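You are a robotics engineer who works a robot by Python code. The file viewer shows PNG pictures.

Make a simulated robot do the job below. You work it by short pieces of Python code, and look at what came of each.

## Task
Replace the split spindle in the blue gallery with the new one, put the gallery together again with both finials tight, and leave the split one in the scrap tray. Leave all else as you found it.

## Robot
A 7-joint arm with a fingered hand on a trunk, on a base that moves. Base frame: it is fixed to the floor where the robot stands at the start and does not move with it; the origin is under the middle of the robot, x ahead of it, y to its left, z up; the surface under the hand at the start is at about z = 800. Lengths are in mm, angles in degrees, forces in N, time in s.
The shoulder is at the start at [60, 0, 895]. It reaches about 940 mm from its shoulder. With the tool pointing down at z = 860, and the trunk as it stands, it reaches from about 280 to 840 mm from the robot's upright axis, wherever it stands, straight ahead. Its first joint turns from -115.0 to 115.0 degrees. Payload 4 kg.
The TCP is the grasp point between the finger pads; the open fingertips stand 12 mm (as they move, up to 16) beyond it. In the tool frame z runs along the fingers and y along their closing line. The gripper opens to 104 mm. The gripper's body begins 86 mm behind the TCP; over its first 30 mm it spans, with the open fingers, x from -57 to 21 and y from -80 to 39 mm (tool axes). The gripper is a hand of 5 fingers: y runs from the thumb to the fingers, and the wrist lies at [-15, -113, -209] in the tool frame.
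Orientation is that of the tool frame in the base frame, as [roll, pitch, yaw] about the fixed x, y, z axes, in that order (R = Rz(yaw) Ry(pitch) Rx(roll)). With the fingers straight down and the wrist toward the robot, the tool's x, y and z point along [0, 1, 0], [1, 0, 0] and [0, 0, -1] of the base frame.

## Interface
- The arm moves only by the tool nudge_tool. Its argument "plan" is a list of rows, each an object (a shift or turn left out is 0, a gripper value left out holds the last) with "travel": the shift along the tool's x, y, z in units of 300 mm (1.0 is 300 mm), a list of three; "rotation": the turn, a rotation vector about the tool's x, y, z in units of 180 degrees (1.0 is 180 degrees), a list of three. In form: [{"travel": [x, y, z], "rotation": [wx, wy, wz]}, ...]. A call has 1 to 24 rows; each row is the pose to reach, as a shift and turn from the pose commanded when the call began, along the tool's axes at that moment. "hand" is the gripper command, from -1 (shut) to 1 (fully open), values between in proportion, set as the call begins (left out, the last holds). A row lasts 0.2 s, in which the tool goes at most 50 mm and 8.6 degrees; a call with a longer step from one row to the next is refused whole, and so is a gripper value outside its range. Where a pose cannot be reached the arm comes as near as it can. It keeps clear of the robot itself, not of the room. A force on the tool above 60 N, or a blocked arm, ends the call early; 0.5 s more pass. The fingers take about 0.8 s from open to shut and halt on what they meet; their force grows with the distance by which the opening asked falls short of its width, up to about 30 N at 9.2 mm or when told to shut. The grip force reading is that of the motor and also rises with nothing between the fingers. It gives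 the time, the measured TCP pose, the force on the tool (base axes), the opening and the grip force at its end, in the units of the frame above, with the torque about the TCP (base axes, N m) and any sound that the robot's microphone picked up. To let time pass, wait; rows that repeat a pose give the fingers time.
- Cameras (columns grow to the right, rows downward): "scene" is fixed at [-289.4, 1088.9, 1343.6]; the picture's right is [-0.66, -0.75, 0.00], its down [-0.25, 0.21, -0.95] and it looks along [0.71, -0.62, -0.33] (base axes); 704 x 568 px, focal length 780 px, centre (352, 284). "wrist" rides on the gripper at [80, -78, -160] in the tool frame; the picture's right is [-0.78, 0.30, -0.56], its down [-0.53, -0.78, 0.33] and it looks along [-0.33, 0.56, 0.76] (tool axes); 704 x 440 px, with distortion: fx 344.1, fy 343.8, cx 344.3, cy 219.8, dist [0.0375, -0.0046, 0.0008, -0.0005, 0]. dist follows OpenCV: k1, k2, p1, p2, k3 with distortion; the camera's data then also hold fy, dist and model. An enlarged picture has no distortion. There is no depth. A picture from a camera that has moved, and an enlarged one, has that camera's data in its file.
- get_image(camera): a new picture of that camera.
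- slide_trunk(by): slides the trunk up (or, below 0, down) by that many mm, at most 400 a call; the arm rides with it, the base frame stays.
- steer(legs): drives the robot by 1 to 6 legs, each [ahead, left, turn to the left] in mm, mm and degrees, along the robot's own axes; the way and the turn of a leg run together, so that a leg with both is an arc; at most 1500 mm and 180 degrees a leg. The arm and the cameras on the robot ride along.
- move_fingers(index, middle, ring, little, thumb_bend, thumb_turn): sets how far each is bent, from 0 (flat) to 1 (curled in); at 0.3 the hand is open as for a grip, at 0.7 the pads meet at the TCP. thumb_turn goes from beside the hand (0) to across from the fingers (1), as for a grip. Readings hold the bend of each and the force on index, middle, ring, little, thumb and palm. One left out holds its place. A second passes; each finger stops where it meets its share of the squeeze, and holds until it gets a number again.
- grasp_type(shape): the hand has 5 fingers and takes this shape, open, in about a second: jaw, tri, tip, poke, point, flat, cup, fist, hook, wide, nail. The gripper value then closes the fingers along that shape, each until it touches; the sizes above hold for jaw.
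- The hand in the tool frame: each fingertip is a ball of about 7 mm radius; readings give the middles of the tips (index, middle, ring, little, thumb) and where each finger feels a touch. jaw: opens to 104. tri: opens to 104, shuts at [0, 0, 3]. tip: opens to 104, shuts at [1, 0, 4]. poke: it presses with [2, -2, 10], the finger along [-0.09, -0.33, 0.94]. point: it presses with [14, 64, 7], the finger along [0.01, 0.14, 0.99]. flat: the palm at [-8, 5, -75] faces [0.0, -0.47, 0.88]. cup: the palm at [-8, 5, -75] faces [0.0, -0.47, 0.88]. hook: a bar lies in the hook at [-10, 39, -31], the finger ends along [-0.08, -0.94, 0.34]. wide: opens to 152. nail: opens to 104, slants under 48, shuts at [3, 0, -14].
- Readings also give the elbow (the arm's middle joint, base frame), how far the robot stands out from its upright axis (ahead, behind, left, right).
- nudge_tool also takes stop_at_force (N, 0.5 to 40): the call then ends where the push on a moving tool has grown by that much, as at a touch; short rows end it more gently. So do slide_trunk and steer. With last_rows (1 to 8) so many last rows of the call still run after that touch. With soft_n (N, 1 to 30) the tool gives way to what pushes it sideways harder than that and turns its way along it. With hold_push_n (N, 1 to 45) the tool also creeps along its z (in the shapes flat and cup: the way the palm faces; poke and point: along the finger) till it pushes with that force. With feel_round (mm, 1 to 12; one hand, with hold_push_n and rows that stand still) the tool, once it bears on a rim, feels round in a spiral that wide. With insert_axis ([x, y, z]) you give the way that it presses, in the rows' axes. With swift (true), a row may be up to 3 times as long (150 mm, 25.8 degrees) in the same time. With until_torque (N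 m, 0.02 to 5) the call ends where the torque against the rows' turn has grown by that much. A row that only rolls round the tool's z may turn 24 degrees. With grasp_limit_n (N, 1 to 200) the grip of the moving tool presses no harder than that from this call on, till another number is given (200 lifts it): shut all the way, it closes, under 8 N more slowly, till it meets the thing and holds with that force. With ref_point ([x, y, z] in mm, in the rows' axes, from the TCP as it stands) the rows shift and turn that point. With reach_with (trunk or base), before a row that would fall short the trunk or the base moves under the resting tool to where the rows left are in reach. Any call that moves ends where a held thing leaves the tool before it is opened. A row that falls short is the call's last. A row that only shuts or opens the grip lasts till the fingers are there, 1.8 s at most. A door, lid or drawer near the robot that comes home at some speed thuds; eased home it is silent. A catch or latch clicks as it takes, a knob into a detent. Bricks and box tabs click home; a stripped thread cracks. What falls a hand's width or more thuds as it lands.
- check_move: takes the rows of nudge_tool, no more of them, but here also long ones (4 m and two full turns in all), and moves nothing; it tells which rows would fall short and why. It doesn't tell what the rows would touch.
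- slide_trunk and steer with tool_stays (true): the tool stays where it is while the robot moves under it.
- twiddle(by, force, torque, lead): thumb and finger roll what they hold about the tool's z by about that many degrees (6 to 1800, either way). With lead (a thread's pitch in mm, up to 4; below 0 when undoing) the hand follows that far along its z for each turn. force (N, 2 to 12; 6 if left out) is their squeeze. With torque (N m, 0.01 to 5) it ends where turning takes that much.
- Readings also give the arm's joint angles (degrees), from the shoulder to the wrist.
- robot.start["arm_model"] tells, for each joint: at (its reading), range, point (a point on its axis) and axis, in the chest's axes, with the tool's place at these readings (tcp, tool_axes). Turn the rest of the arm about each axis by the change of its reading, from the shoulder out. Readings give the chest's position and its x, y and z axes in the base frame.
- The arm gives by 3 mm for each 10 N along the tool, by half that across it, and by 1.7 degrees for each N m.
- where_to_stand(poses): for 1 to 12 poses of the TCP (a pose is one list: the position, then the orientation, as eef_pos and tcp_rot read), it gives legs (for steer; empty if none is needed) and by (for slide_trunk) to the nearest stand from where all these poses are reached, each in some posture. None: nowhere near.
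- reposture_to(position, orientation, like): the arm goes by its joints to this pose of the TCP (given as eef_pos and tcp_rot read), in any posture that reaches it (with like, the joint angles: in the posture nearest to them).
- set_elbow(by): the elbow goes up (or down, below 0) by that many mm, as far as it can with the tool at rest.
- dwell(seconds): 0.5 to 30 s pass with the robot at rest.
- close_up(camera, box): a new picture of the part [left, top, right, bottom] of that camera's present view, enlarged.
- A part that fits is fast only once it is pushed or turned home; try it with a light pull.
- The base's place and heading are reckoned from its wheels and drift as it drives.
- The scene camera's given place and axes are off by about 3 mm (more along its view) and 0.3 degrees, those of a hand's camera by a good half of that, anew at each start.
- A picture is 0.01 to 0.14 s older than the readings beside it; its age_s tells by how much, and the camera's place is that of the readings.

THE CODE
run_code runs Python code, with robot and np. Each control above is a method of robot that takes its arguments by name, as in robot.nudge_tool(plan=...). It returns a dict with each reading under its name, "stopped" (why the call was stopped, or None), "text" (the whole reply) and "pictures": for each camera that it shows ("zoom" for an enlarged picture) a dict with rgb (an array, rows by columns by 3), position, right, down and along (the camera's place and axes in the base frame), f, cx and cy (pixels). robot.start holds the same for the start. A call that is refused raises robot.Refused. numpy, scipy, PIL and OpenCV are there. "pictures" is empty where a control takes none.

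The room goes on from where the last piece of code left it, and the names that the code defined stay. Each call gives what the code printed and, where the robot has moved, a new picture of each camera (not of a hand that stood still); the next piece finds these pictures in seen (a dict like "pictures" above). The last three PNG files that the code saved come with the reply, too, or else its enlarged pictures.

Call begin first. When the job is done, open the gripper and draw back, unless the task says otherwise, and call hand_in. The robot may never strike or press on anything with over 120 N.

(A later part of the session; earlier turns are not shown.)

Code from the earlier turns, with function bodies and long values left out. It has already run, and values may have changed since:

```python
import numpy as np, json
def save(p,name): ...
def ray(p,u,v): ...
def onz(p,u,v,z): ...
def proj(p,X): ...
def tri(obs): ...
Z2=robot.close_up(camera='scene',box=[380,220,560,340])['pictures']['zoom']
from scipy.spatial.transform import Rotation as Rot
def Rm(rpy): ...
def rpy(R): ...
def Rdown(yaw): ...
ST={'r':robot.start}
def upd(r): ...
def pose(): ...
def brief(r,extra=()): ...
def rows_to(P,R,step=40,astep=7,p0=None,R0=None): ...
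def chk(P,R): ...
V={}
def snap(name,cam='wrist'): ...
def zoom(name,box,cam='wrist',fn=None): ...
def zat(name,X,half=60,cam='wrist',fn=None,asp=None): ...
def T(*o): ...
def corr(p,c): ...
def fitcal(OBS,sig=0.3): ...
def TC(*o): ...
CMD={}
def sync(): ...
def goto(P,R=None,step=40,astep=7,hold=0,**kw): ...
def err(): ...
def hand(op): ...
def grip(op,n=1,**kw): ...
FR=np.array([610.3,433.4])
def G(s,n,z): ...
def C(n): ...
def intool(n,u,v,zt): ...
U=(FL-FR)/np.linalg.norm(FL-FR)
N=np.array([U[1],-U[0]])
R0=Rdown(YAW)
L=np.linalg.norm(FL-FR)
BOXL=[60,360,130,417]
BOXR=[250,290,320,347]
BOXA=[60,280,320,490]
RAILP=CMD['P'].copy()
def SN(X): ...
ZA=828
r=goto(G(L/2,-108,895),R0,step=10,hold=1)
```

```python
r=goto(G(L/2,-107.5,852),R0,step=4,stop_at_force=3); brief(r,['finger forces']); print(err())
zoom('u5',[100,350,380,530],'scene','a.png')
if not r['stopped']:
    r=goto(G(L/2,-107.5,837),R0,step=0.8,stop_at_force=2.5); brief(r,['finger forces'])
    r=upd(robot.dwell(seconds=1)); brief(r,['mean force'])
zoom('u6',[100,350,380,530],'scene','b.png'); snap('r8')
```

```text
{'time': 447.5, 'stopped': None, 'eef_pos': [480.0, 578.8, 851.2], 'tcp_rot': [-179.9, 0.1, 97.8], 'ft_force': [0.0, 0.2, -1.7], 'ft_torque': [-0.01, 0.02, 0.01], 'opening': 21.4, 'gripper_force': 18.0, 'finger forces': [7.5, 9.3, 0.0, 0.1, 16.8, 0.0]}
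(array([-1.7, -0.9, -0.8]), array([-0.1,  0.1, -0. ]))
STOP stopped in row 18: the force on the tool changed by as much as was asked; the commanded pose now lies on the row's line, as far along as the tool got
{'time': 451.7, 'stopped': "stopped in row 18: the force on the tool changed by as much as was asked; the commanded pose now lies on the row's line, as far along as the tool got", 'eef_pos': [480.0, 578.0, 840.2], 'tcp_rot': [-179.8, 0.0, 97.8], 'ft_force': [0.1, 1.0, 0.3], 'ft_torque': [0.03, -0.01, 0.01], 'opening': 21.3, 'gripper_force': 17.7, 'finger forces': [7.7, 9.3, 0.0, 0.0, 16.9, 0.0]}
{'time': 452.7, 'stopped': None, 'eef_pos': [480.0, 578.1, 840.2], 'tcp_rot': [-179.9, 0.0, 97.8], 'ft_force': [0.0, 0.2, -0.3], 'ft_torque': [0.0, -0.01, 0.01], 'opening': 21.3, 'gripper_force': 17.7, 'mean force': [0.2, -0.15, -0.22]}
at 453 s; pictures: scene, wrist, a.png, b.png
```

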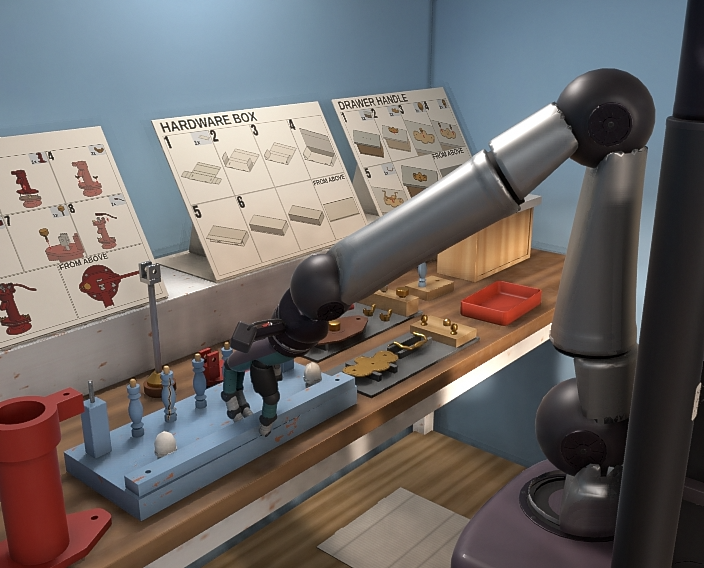

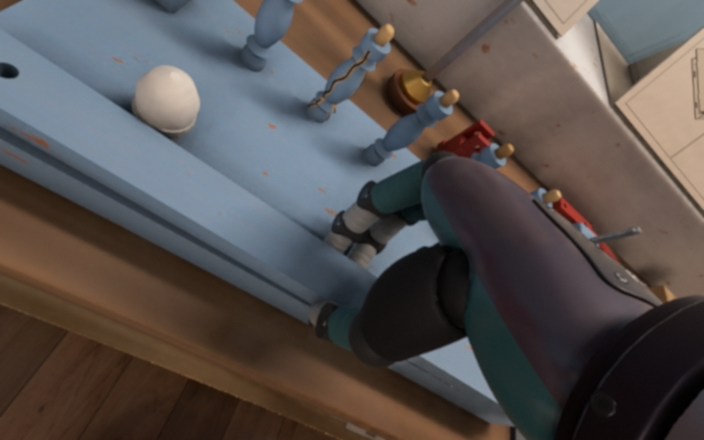

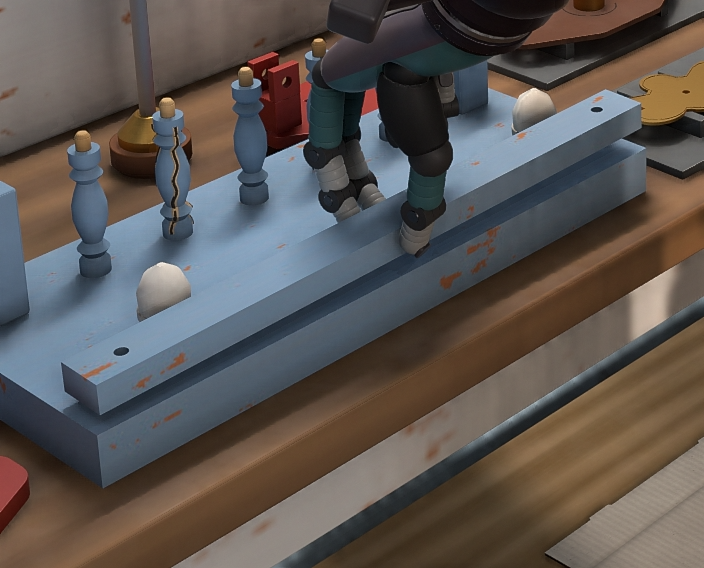

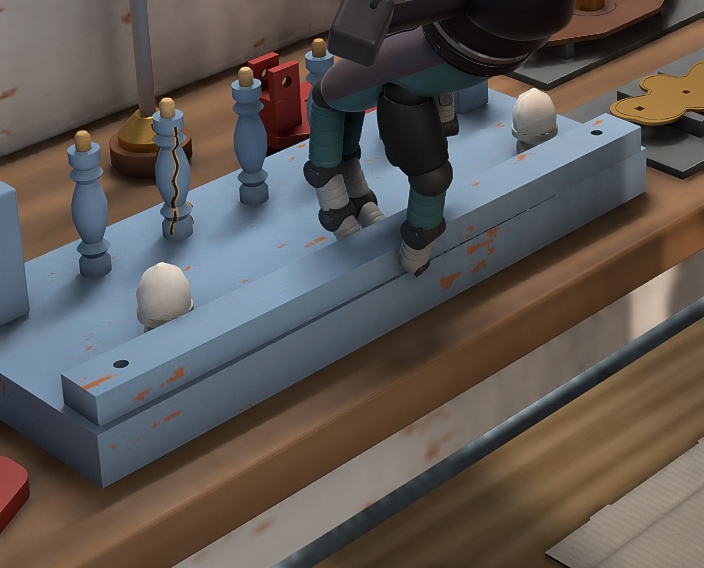

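```python
RAILD=CMD['P'].copy(); print(RAILD,SN(RAILD))
r=grip(0,2,grasp_limit_n=5)
r=grip(45,3); snap('r9')
r=goto(G(L/2,-107.5,880),R0,step=8)
r=goto(G(L/2,-100,1000),R0,step=30)
r=upd(robot.grasp_type(shape='tip'))
r=goto(G(170,-40,980),R0,hand=hand(40),hold=1)
zat('sp1',G(214.5,0,870),90,fn='a.png')
r=goto(G(214.5,0,935),R0,step=15,hold=2); print(err())
zat('sp2',G(214.5,0,890),70,fn='b.png')
zat('tsp',G(214.5,0,875),60,cam='scene',fn='c.png')
```

```text
[480.  578.  840.2] [ 161.  -109.4  840.2]
(array([ 0.4, -0.6,  0. ]), array([ 0.2, -0.3, -0. ]))
at 462 s; pictures: scene, wrist, a.png, b.png, c.png
```

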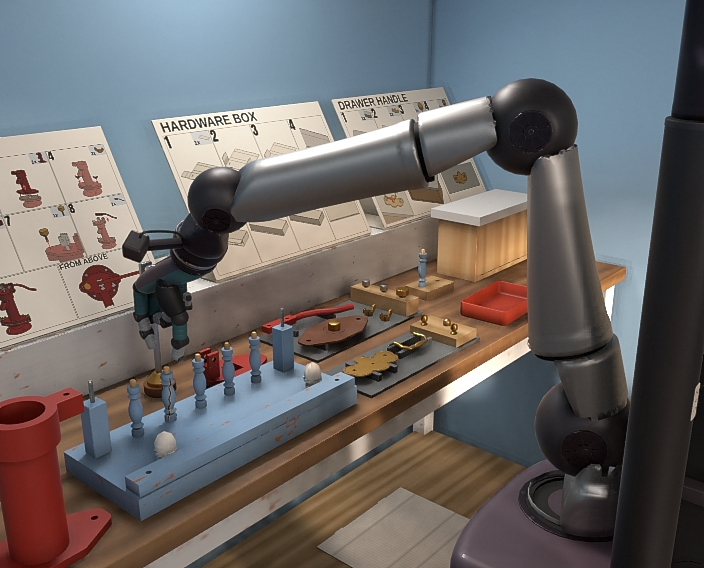

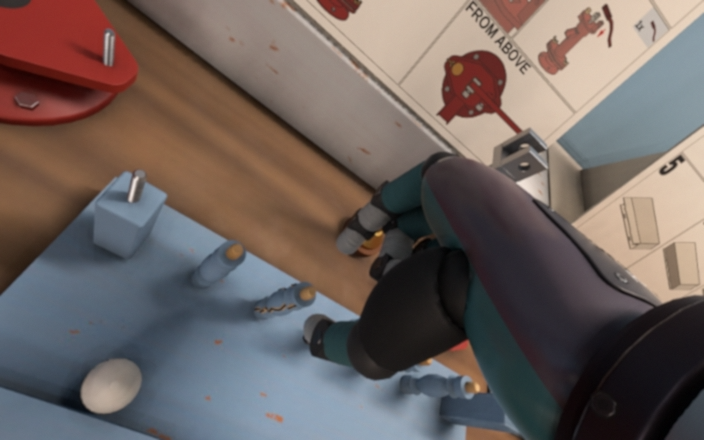

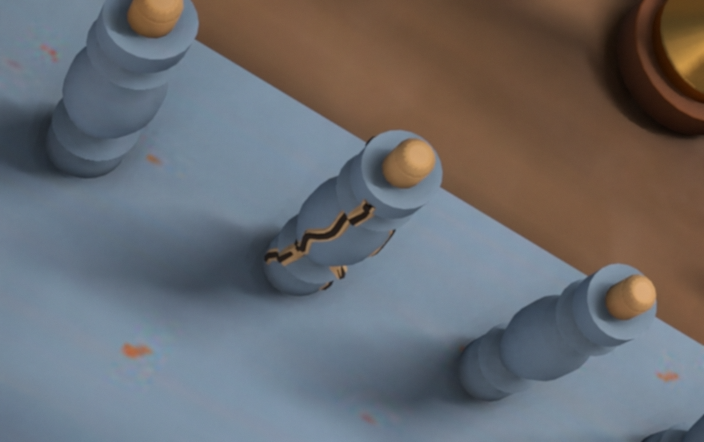

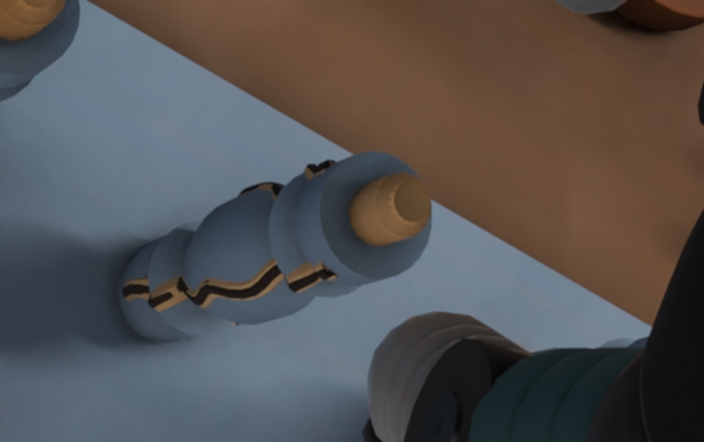

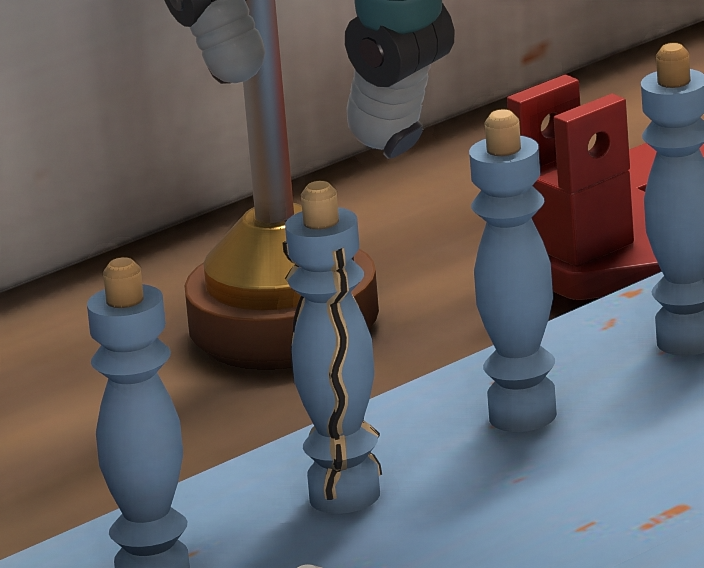

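```python
X1=onz(C('sp2'),411,199,906); X2=onz(C('sp2'),376,215,897); print(SN(X1),SN(X2),SN(pose()[0]))
print(SN(TC(('sp1',419,155),('sp2',411,199))[0]), SN(onz(C('sp1'),419,155,906)), SN(onz(C('sp1'),402,170,897)), SN(onz(C('sp1'),622,306,897)))
```

```text
[214.   -0.5 906. ] [213.9  -0.9 897. ] [213.8   0.3 935. ]
[214.4  -0.1 908.2] [213.6   2.3 906. ] [213.7   2.2 897. ] [160.6   1.6 897. ]
at 462 s; pictures: none, as the robot has not moved
```

```python
r=goto(G(214.3,-0.3,897),R0,step=8,hold=2); print(err())
BOXH=[230,230,390,330]
zoom('sp3',BOXH,fn='c.png')
r=grip(0,3,grasp_limit_n=8); brief(r,['fingertips','finger forces','touch','mean force'])
SPP=CMD['P'].copy()
zoom('sp4',BOXH,fn='a.png')
BOXS=[125,350,215,423]
zoom('tsp4',BOXS,'scene',fn='b.png')
```

```text
(array([-0.1,  0. ,  0.5]), array([ 0.2, -0.3, -0. ]))
{'time': 466.3, 'stopped': None, 'eef_pos': [582.8, 645.9, 896.0], 'tcp_rot': [179.7, -0.2, 97.8], 'ft_force': [-0.1, 0.3, -0.9], 'ft_torque': [0.0, -0.03, 0.0], 'opening': 13.4, 'gripper_force': 8.2, 'fingertips': [[1.0, 12.3, 4.1], [-8.8, -2.7, -56.1], [-25.0, -6.4, -64.3], [-35.7, -6.1, -70.8], [-0.3, -13.3, 2.1]], 'finger forces': [7.5, 0.0, 0.1, 0.1, 7.5, 0.0], 'touch': [[1.7, 7.8, 3.7], None, None, None, [1.5, -9.1, 2.8]], 'mean force': [0.24, -0.1, 0.07]}
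at 466 s; pictures: scene, wrist, c.png, a.png, b.png
```

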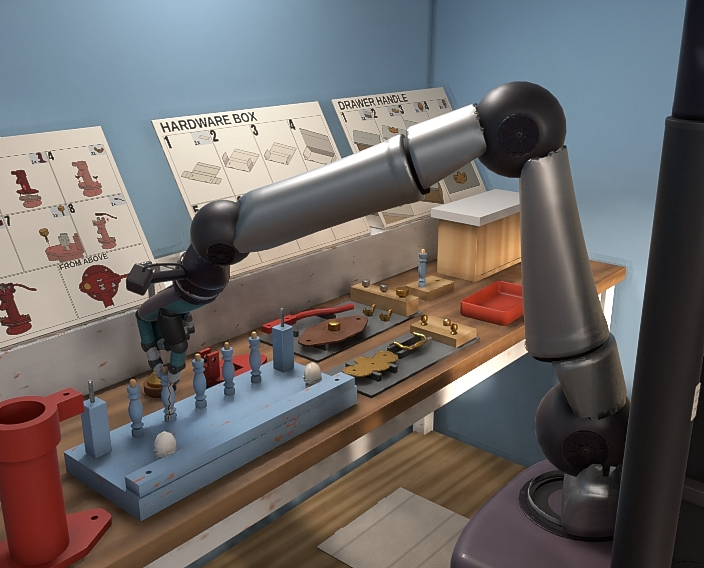

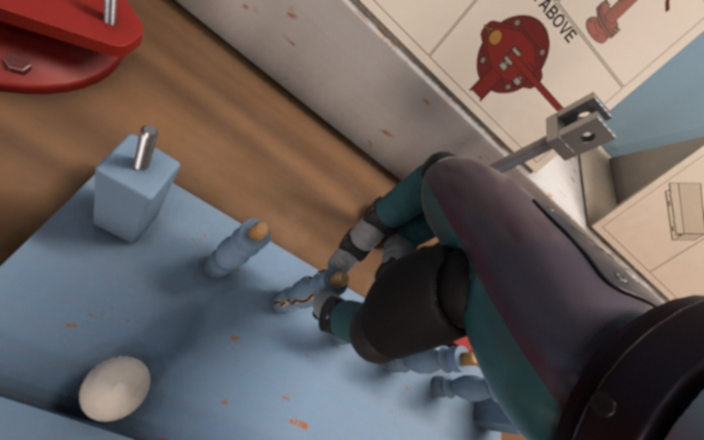

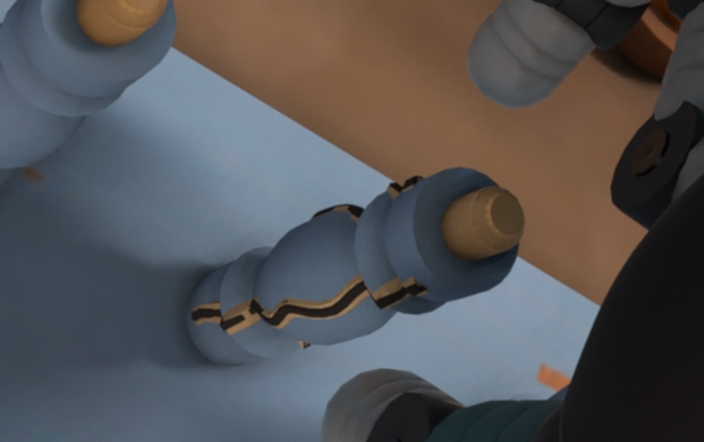

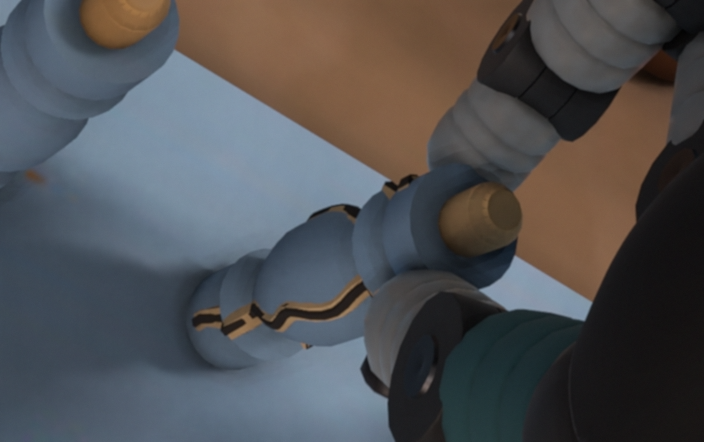

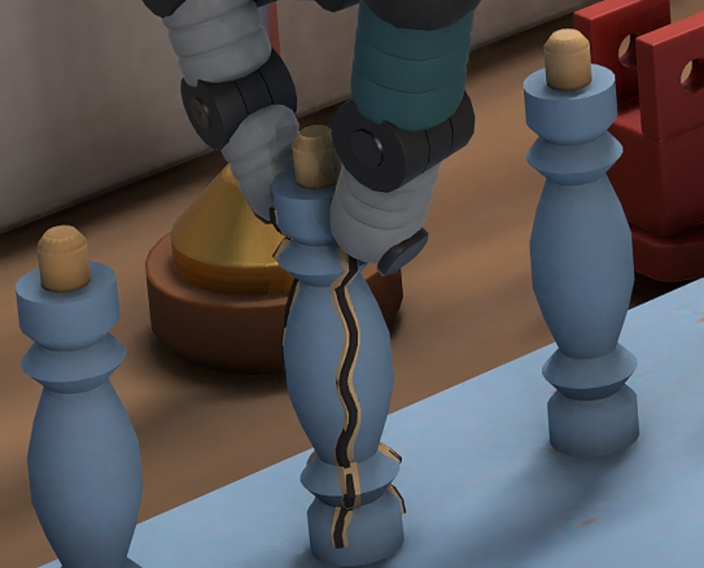

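```python
BOXS2=[135,375,205,431]
r=goto(SPP+[0,0,8],R0,step=1,stop_at_force=5); brief(r,['finger forces'])
zoom('sp5',BOXH); zoom('tsp5',BOXS2,'scene',fn='a.png')
if not r['stopped']:
    r=goto(SPP+[0,0,22],R0,step=1,stop_at_force=5); brief(r,['finger forces'])
zoom('sp6',BOXH,fn='b.png'); zoom('tsp6',BOXS2,'scene',fn='c.png')
```

```text
{'time': 468.6, 'stopped': None, 'eef_pos': [581.4, 645.0, 906.1], 'tcp_rot': [179.7, -0.2, 97.8], 'ft_force': [-0.4, -0.2, -0.2], 'ft_torque': [0.0, 0.0, 0.0], 'opening': 13.0, 'gripper_force': 8.0, 'finger forces': [7.2, 0.0, 0.1, 0.0, 7.2, 0.0]}
{'time': 471.8, 'stopped': None, 'eef_pos': [582.2, 646.0, 921.0], 'tcp_rot': [179.7, -0.2, 97.8], 'ft_force': [0.5, -0.6, 0.2], 'ft_torque': [0.02, 0.0, 0.01], 'opening': 13.0, 'gripper_force': 7.8, 'finger forces': [7.2, 0.1, 0.1, 0.0, 7.2, 0.0]}
at 472 s; pictures: scene, wrist, a.png, b.png, c.png
```

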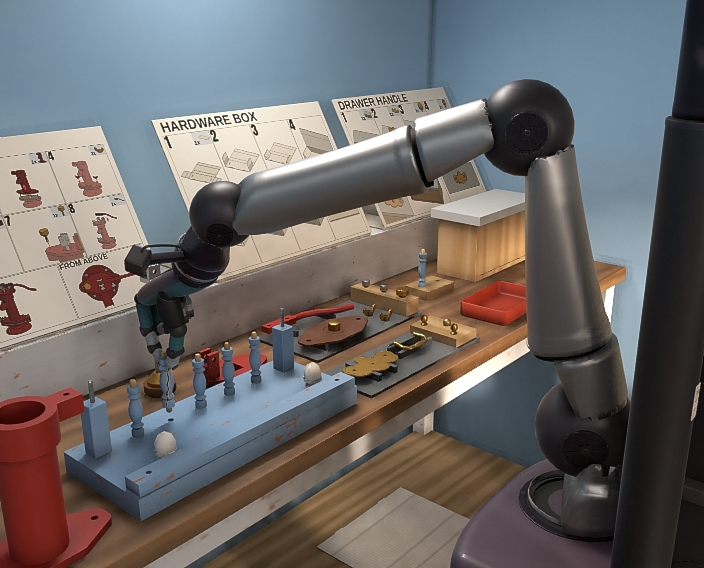

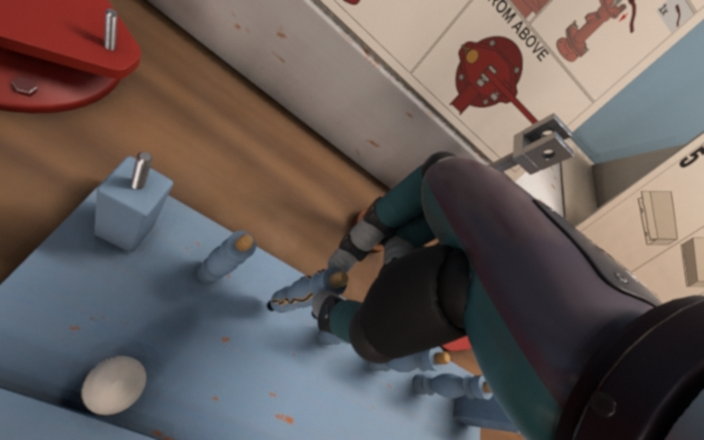

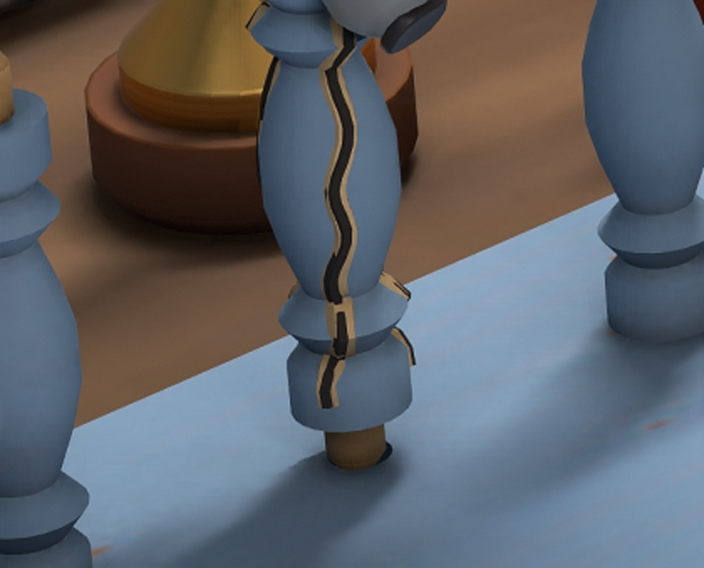

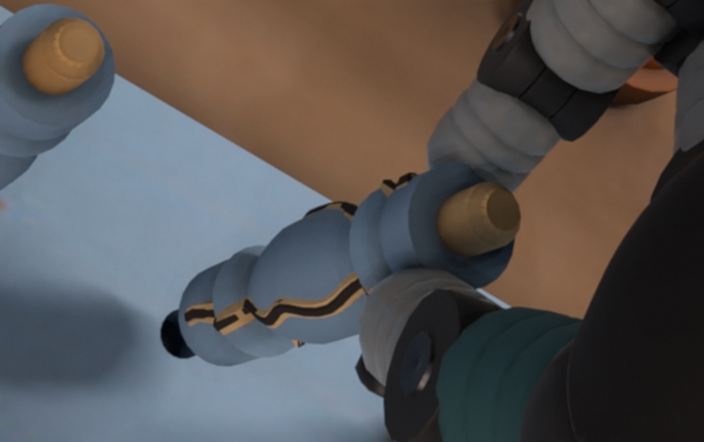

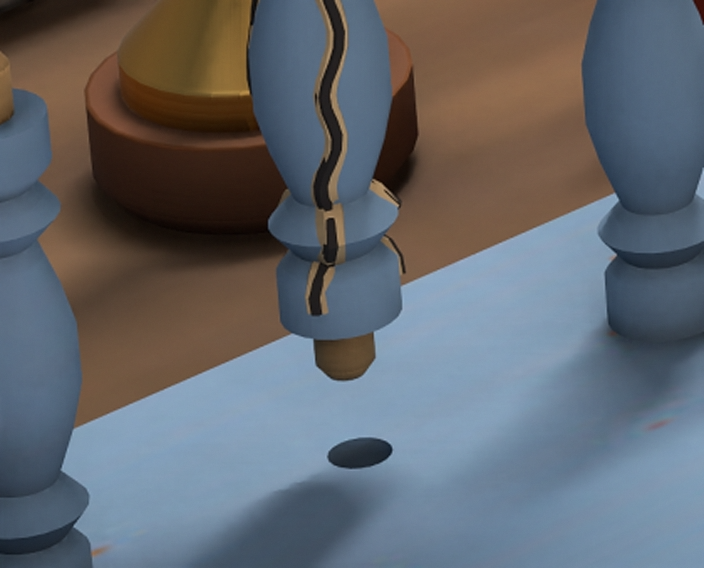

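```python
HOLE_px=(360,452)
print([onz(Z2,u,v,826) for u,v in [(312,364),(492,412),(638,322),(462,287)]])
r=goto(SPP+[0,0,50],R0,step=6)
r=goto(SPP+[0,0,125],R0,step=20)
r=goto([570,300,1020],Rdown(0),step=30)
r=goto([560,-60,1000],Rdown(-10),step=30,hold=1); brief(r,['finger forces','joint angles','elbow'])
snap('tr1')
zat('ns0',[760,-45,860],70,fn='a.png')
```

```text
[array([630.7,   7.7, 826. ]), array([531.5,  -6.5, 826. ]), array([ 562.4, -164.1,  826. ]), array([ 656.7, -140.5,  826. ])]
{'time': 481.3, 'stopped': None, 'eef_pos': [558.4, -59.8, 999.6], 'tcp_rot': [179.7, 0.1, 79.7], 'ft_force': [-0.5, 0.5, -0.2], 'ft_torque': [-0.02, 0.01, -0.03], 'opening': 11.3, 'gripper_force': 7.9, 'finger forces': [7.1, 0.1, 0.0, 0.0, 7.0, 0.1], 'joint angles': [44.6, 29.6, -30.5, 62.2, 44.9, 68.9, -56.5], 'elbow': [276.7, 253.9, 1199.3]}
at 481 s; pictures: scene, wrist, a.png
```

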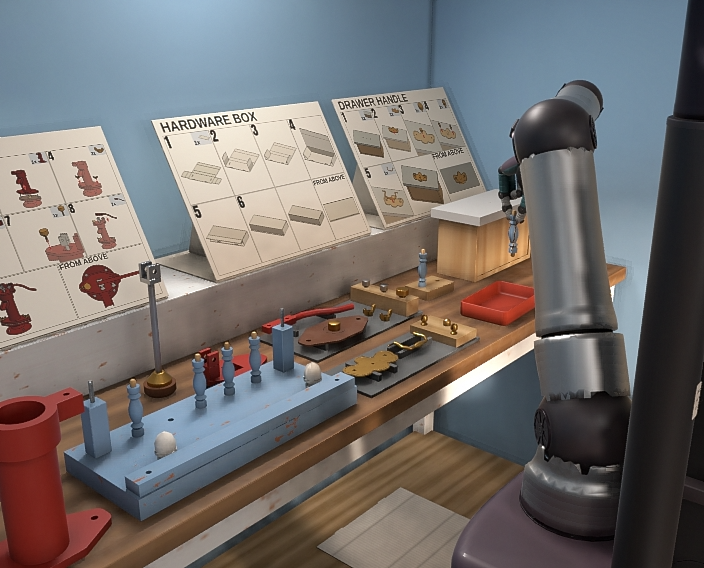

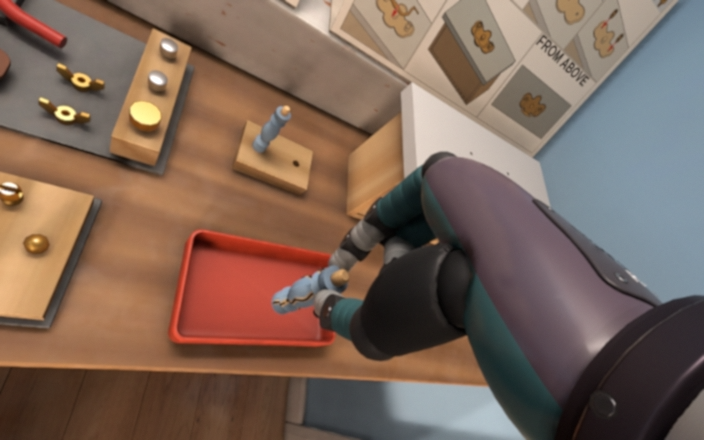

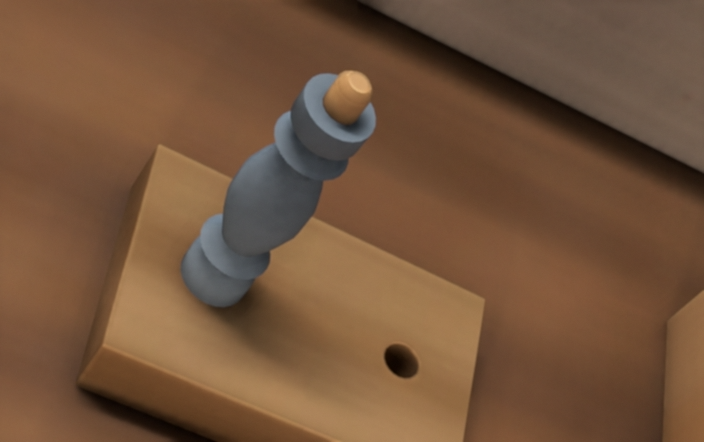

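```python
c=[onz(C('tr1'),u,v,826) for u,v in [(189,228),(167,343),(335,347)]]; print(c)
TCn=(c[0]+c[2])/2; UT=(c[1]-c[2]); UT/=np.linalg.norm(UT); print(TCn,UT)
YT=np.degrees(np.arctan2(-UT[0],UT[1])); print(YT)
NT=np.array([UT[1],-UT[0],0])
def tiltR(th): return Rot.from_rotvec(-NT*th,degrees=True).as_matrix()@Rdown(YT)
print(tiltR(25)[:,2], UT)
Q=np.array([*TCn[:2],803.])-33*UT
def arcP(th,rho=74,tilt=25):
    pin=Q+rho*(np.sin(np.radians(th))*UT+np.array([0,0,np.cos(np.radians(th))]))
    return pin-3.5*tiltR(tilt)[:,2]
print(arcP(25), chk(arcP(25),tiltR(25)))
r=goto(arcP(25)+[0,0,60],tiltR(25),step=20,astep=5); brief(r,['joint angles','elbow'])
r=goto(arcP(25)+[0,0,14],tiltR(25),step=10,hold=1); brief(r,['finger forces'])
zoom('ttr',[440,230,570,335],'scene','a.png')
```

```text
[array([628.2,   7.3, 826. ]), array([527.5, -12.8, 826. ]), array([ 559.7, -174.7,  826. ])]
[593.9 -83.7 826. ] [-0.2  1.   0. ]
11.26930525918889
[ 0.1 -0.4 -0.9] [-0.2  1.   0. ]
[594.  -83.9 873.2] every row is in reach
fingertips at the last pose, as now bent (base frame): [[606.0, -82.0, 869.0], [588.0, -68.0, 930.0], [589.0, -80.0, 943.0], [588.0, -89.0, 952.0], [581.0, -88.0, 870.0]]
{'time': 483.2, 'stopped': None, 'eef_pos': [591.8, -83.4, 931.0], 'tcp_rot': [179.7, 24.9, 101.1], 'ft_force': [-0.1, -0.8, -1.4], 'ft_torque': [-0.01, -0.05, 0.01], 'opening': 11.4, 'gripper_force': 7.2, 'joint angles': [43.3, 30.1, -24.3, 74.0, 48.6, 48.0, -94.5], 'elbow': [276.2, 255.8, 1196.3]}
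{'time': 484.6, 'stopped': None, 'eef_pos': [592.1, -84.6, 887.0], 'tcp_rot': [179.7, 24.8, 101.1], 'ft_force': [-0.1, -0.5, 0.4], 'ft_torque': [0.03, -0.01, -0.02], 'opening': 11.4, 'gripper_force': 7.8, 'finger forces': [7.2, 0.1, 0.0, 0.1, 7.1, 0.0]}
at 485 s; pictures: scene, wrist, a.png
```

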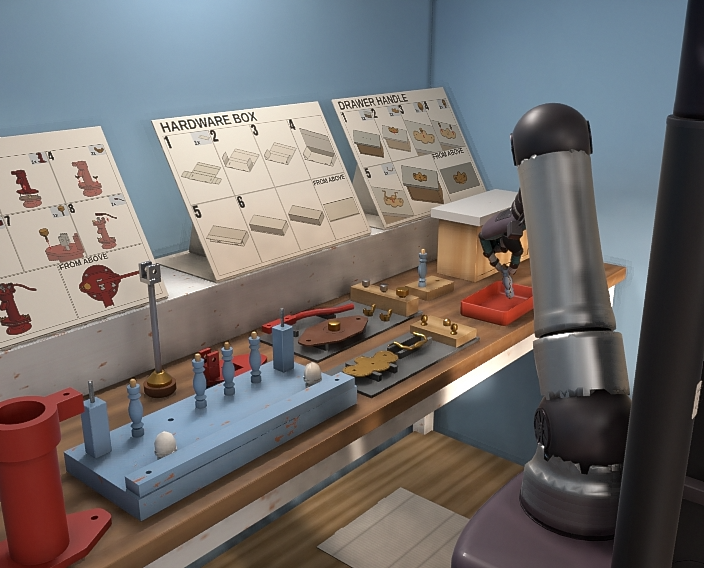

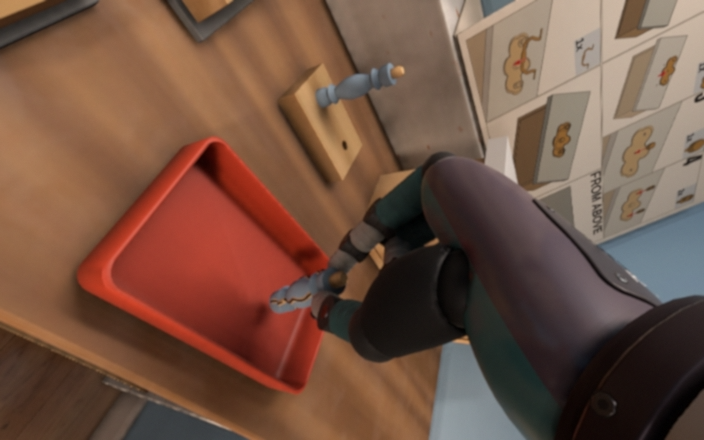

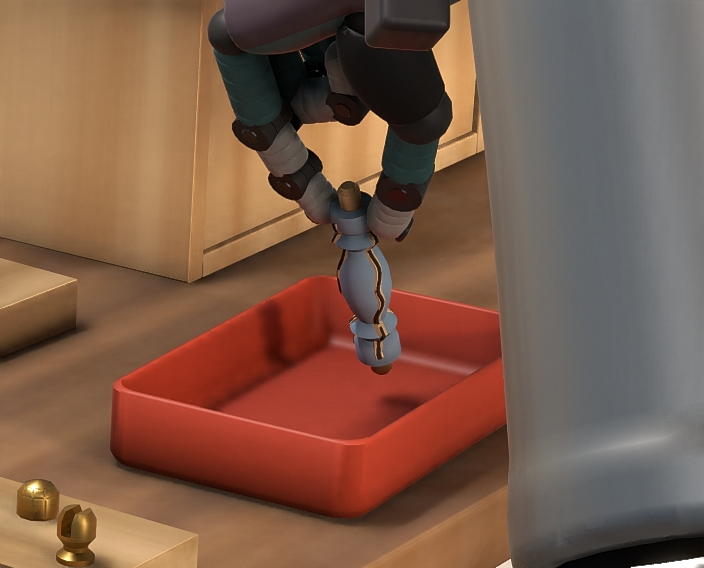

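```python
r=goto(arcP(25)+[0,0,-3],tiltR(25),step=1.5,stop_at_force=1.5,grasp_limit_n=4); brief(r,['finger forces'])
for th in (35,45,55):
    r=goto(arcP(th,73),tiltR(25),step=3); brief(r,['finger forces'])
zoom('ttr2',[440,230,570,335],'scene','a.png')
```

```text
{'time': 487.6, 'stopped': None, 'eef_pos': [592.2, -84.0, 869.3], 'tcp_rot': [179.7, 24.9, 101.1], 'ft_force': [-0.8, -0.4, 0.5], 'ft_torque': [0.01, -0.02, -0.02], 'opening': 11.5, 'gripper_force': 3.9, 'finger forces': [3.7, 0.0, 0.0, 0.0, 3.5, 0.0]}
{'time': 488.8, 'stopped': None, 'eef_pos': [590.3, -72.4, 866.0], 'tcp_rot': [179.7, 24.9, 101.1], 'ft_force': [-0.5, -0.5, -1.0], 'ft_torque': [-0.01, -0.03, 0.02], 'opening': 11.6, 'gripper_force': 4.3, 'finger forces': [3.5, 0.1, 0.0, 0.0, 3.3, 0.1]}
{'time': 490.2, 'stopped': None, 'eef_pos': [589.3, -64.9, 856.7], 'tcp_rot': [179.7, 24.9, 101.1], 'ft_force': [0.1, -0.4, 0.1], 'ft_torque': [-0.04, 0.0, 0.0], 'opening': 11.6, 'gripper_force': 3.9, 'finger forces': [3.3, 0.0, 0.0, 0.0, 3.4, 0.1]}
{'time': 491.7, 'stopped': None, 'eef_pos': [587.1, -56.0, 847.0], 'tcp_rot': [179.7, 24.9, 101.1], 'ft_force': [-0.2, 0.1, 0.3], 'ft_torque': [-0.01, -0.02, -0.01], 'opening': 11.6, 'gripper_force': 4.3, 'finger forces': [3.4, 0.0, 0.0, 0.1, 3.3, 0.0]}
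at 492 s; pictures: scene, wrist, a.png
```

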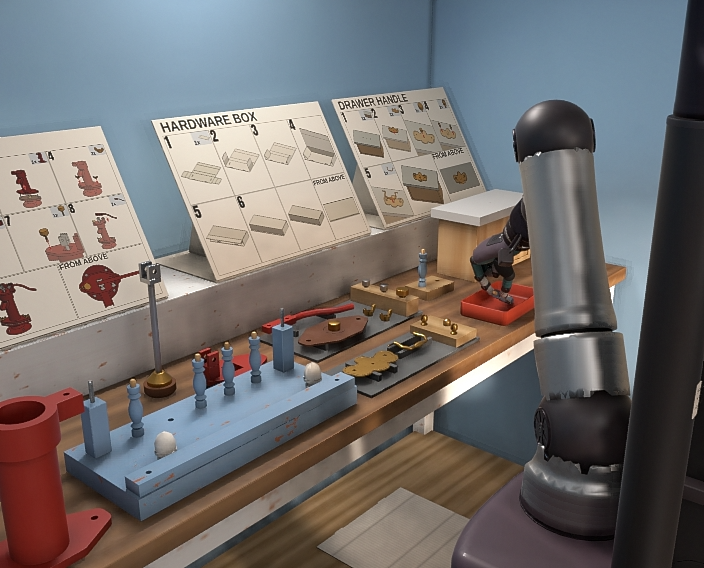

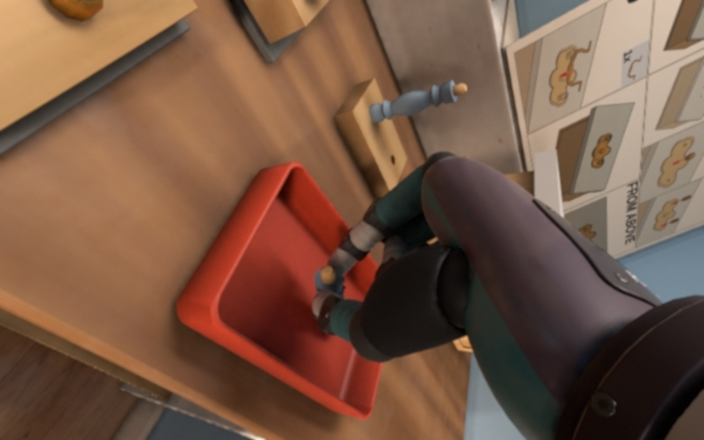

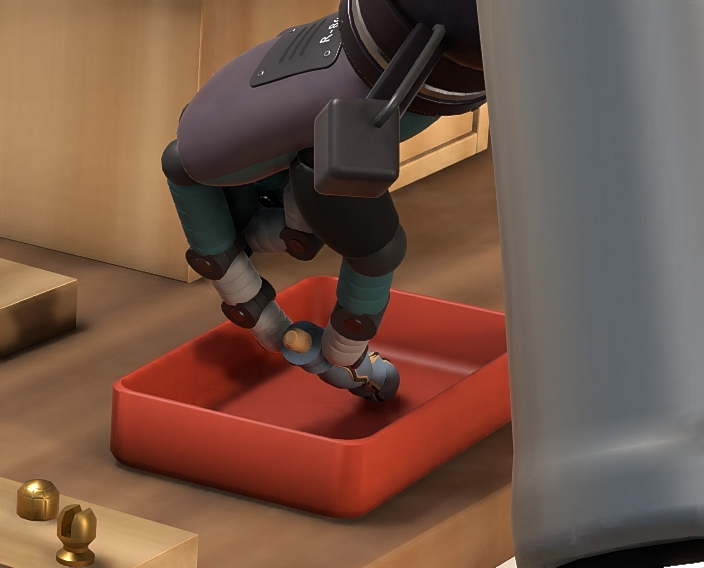

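```python
for th in (65,75):
    r=goto(arcP(th,73),tiltR(25),step=3); brief(r,['finger forces'])
r=goto(arcP(82,73),tiltR(25),step=1.5,stop_at_force=1.5); brief(r,['finger forces'])
r=grip(30,4); brief(r,['finger forces']); print([l for l in r['text'].split('\n') if 'sound' in l])
P=CMD['P'].copy()
r=goto(P+[0,0,50],tiltR(25),step=8)
r=goto(P+[0,0,150],Rdown(0),step=20,hold=1)
zoom('ttr3',[440,250,570,355],'scene','a.png')
zat('ns1',[760,-45,860],70,fn='b.png')
```

```text
{'time': 493.2, 'stopped': None, 'eef_pos': [586.3, -48.5, 834.9], 'tcp_rot': [179.7, 24.9, 101.1], 'ft_force': [0.0, 0.1, 0.2], 'ft_torque': [-0.04, -0.01, 0.01], 'opening': 10.3, 'gripper_force': 4.0, 'finger forces': [3.6, 0.0, 0.1, 0.0, 3.7, 0.0]}
{'time': 494.6, 'stopped': None, 'eef_pos': [585.8, -43.6, 823.6], 'tcp_rot': [179.7, 24.9, 101.1], 'ft_force': [0.5, -0.5, -0.7], 'ft_torque': [0.04, -0.01, -0.01], 'opening': 10.2, 'gripper_force': 4.0, 'finger forces': [3.4, 0.0, 0.0, 0.1, 3.6, 0.0]}
STOP stopped in row 6: the force on the tool changed by as much as was asked; the commanded pose now lies on the row's line, as far along as the tool got
{'time': 496.3, 'stopped': "stopped in row 6: the force on the tool changed by as much as was asked; the commanded pose now lies on the row's line, as far along as the tool got", 'eef_pos': [585.1, -43.3, 819.2], 'tcp_rot': [179.7, 24.9, 101.1], 'ft_force': [0.3, -0.1, 0.6], 'ft_torque': [-0.02, -0.01, 0.03], 'opening': 10.2, 'gripper_force': 4.0, 'finger forces': [3.6, 0.0, 0.0, 0.0, 3.6, 0.0]}
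{'time': 498.3, 'stopped': None, 'eef_pos': [585.2, -43.3, 819.2], 'tcp_rot': [179.7, 24.9, 101.1], 'ft_force': [-0.2, 0.4, 0.5], 'ft_torque': [-0.03, 0.01, -0.01], 'opening': 28.3, 'gripper_force': 0.1, 'finger forces': [0.0, 0.1, 0.0, 0.1, 0.0, 0.0]}
[]
at 502 s; pictures: scene, wrist, a.png, b.png
```

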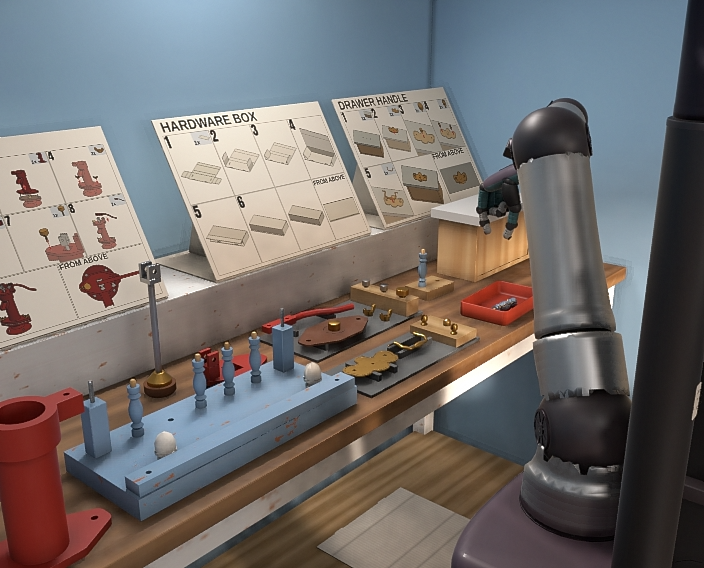

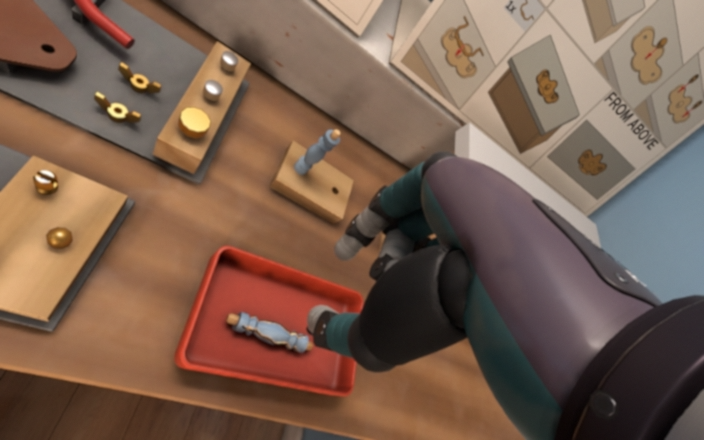

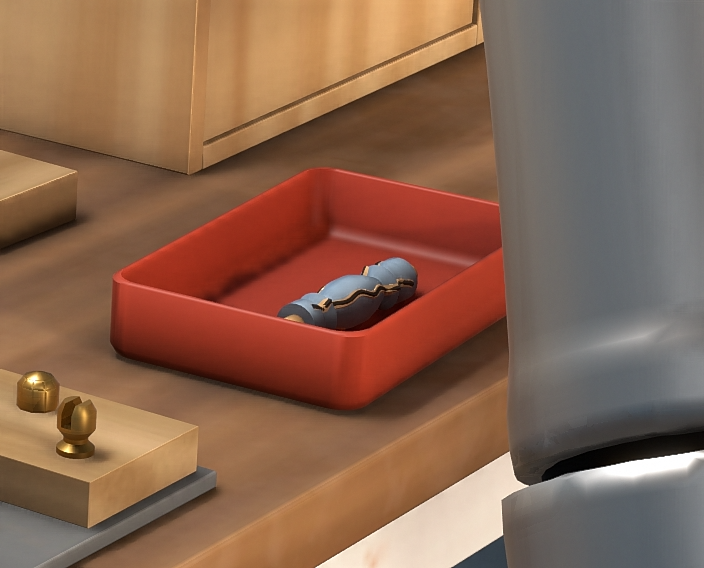

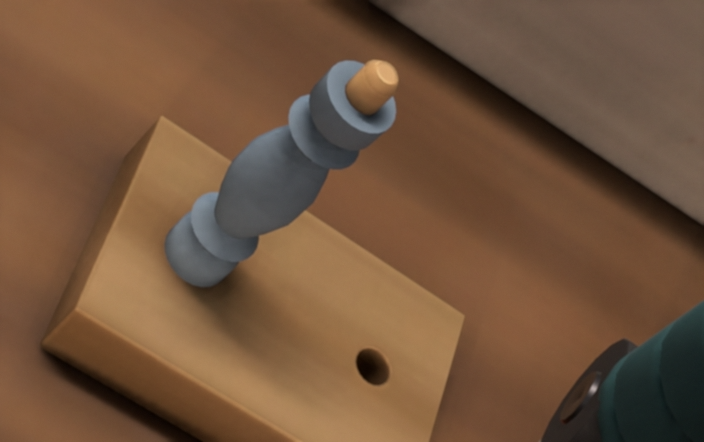

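```python
snap('tr2')
print(TC(('ns0',354,82),('ns1',381,72)))
V['Z2']=Z2
print(tri([(C('ns0'),354,82),(C('ns1'),381,72),(Z2,168,166)]))
print('hole',tri([(C('ns0'),401,360),(C('ns1'),372,367),(Z2,224,286)]))
print('ledge foot',onz(C('tr2'),255,62,800),onz(C('tr2'),405,168,800))
print('box top corner',tri([(C('tr2'),468,125),(C('tr1'),412,84)]),onz(C('tr1'),349,215,800),onz(C('tr1'),349,155,800))
print('poster corner',tri([(C('tr2'),391,63),(C('tr1'),331,29)]))
```

```text
(array([755.7, -25.8, 901.5]), array([0.8, 0.8]))
(array([766.7, -28.6, 890.4]), [np.float64(0.4514230530004506), np.float64(1.303635761806924), np.float64(0.9221957918406744)])
hole (array([769.7, -80.2, 811. ]), [np.float64(0.8678067141689342), np.float64(0.6460597301794456), np.float64(0.326817084428038)])
ledge foot [873.6  83.2 800. ] [ 899.3 -175.9  800. ]
box top corner (array([ 875.7, -160.8,  932.8]), [np.float64(0.16553861320742705), np.float64(0.16553861320735272)]) [ 740.7 -179.3  800. ] [ 840.3 -161.4  800. ]
poster corner (array([905.4, -47. , 906.5]), [np.float64(0.26739386417224836), np.float64(0.26739386417232375)])
at 502 s; pictures: none, as the robot has not moved
```

```python
RN=Rdown(-10)
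r=goto([700,-30,975],RN,step=25,hand=hand(40),hold=1)
zat('ns2',[764,-28,870],70,fn='a.png')
r=goto([764,-28,965],RN,step=25)
r=goto([764,-28,928],RN,step=10,hold=2); print(err(),r['joint angles'])
zoom('ns3',BOXH,fn='b.png')
zoom('tns3',[385,225,465,290],'scene','c.png')
```

```text
(array([ 0.6, -2.5, -0.2]), array([ 0.1, -0.3,  0.1])) [39.7, 58.2, -29.1, 24.7, 44.9, 68.1, -34.0]
at 506 s; pictures: scene, wrist, a.png, b.png, c.png
```

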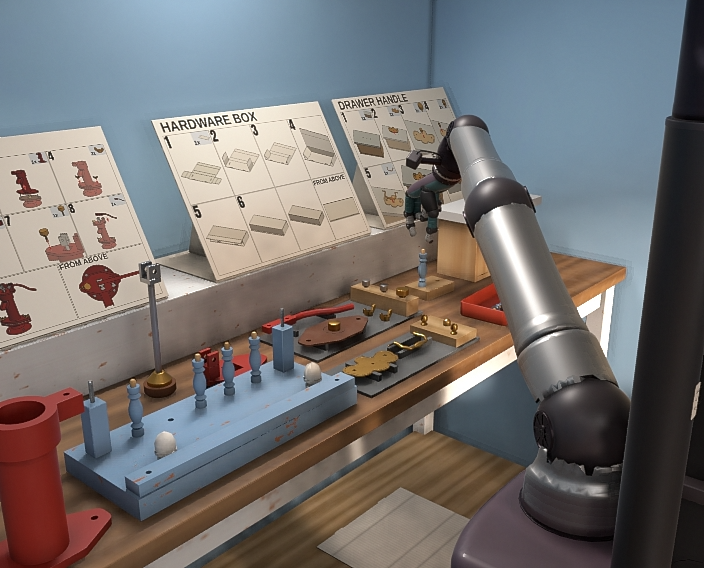

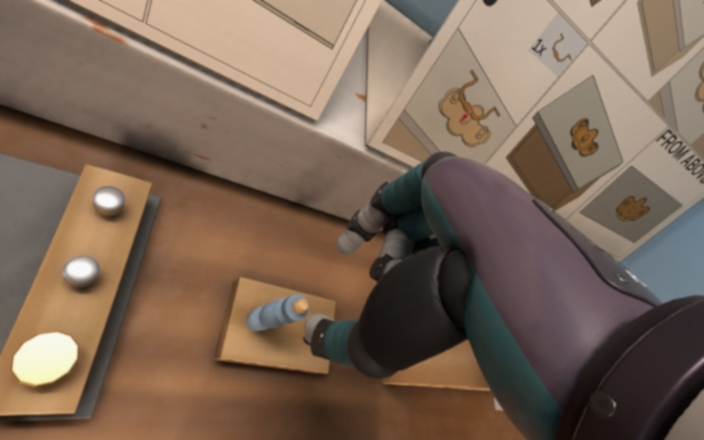

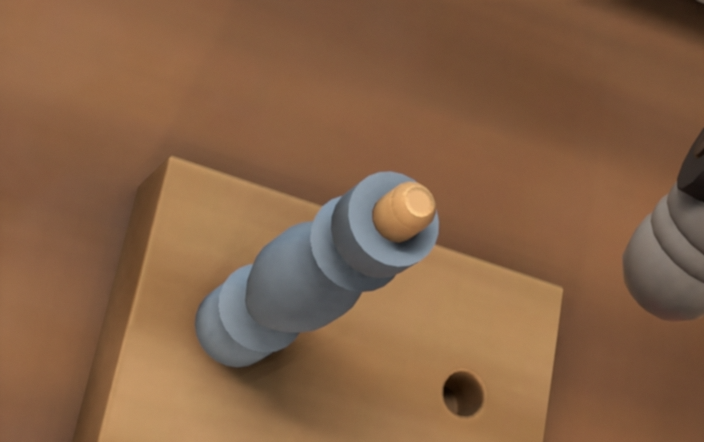

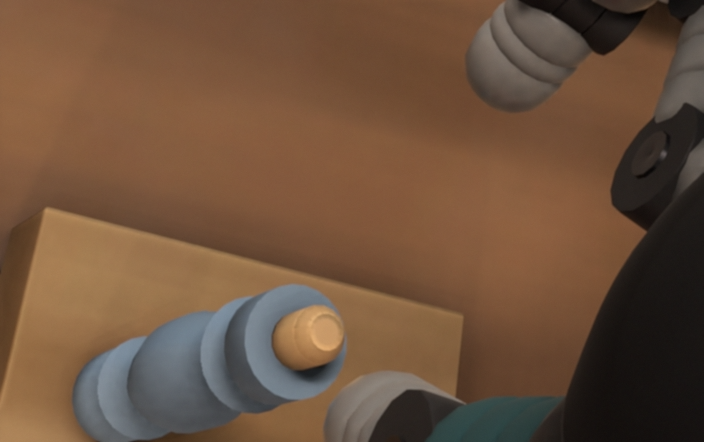

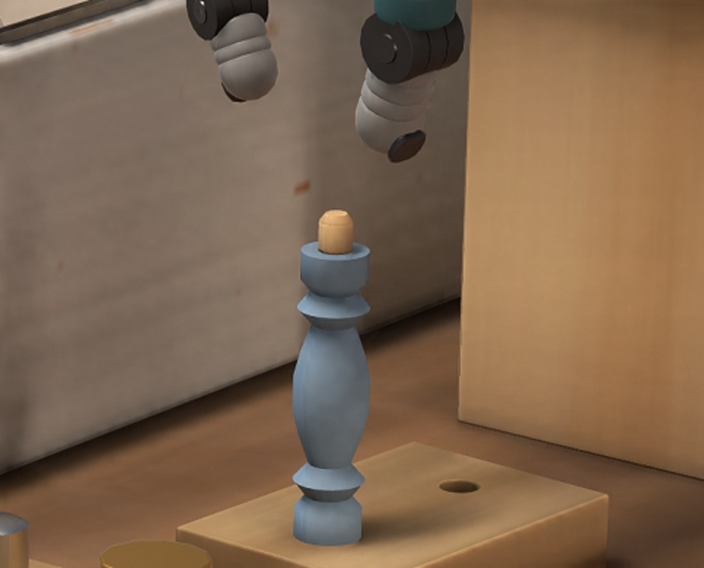

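```python
print(TC(('ns2',419,200),('ns3',326,331)), TC(('ns2',419,200),('ns3',326,331),('ns0',354,82),('ns1',381,72)))
for z in (890,893,896): print(z,onz(C('ns3'),326,331,z),onz(C('ns2'),419,200,z))
print(pose()[0],CMD['P'])
# scene-based height: compare finger tips and the tenon tip
p=V['tns3']; P,R=pose()
ft=ST['r']['fingertips']
print([proj(p,P+R@np.array(ft[i])) for i in (0,4)])
```

```text
(array([754.4, -26.2, 904.3]), array([0.2, 0.2])) (array([754.7, -26. , 903. ]), array([0.8, 0.5, 0.7, 1.3]))
890 [758.5 -32.7 890. ] [761.9 -31.8 890. ]
893 [757.6 -31.3 893. ] [760.4 -30.6 893. ]
896 [756.8 -29.9 896. ] [758.8 -29.5 896. ]
[764.6 -30.5 927.8] [764. -28. 928.]
[array([280.5,  52.5]), array([423. , 103.2])]
at 506 s; pictures: none, as the robot has not moved
```

```python
X,e=tri([(C('ns2'),419,200),(C('ns3'),326,331),(V['tns3'],336+34,213-18)]); print(X,e)
X2,e=tri([(C('ns3'),326,331),(V['tns3'],336+34,213-18)]); print(X2,e)
NP=np.array([756.0,-27.5])
r=goto([*NP,918],RN,step=6,hold=2); print(err())
zoom('ns4',BOXH,fn='b.png')
zoom('tns4',[385,225,465,290],'scene','c.png')
```

```text
[756.7 -29.4 897.5] [np.float64(1.3403929849088123), np.float64(0.38036638006208556), np.float64(1.0778681486620618)]
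[756.1 -29.6 897.2] [np.float64(0.4287132281733894), np.float64(0.4287132281734747)]
(array([ 1.4, -0.4,  0. ]), array([ 0.1, -0.3,  0.1]))
at 507 s; pictures: scene, wrist, b.png, c.png
```

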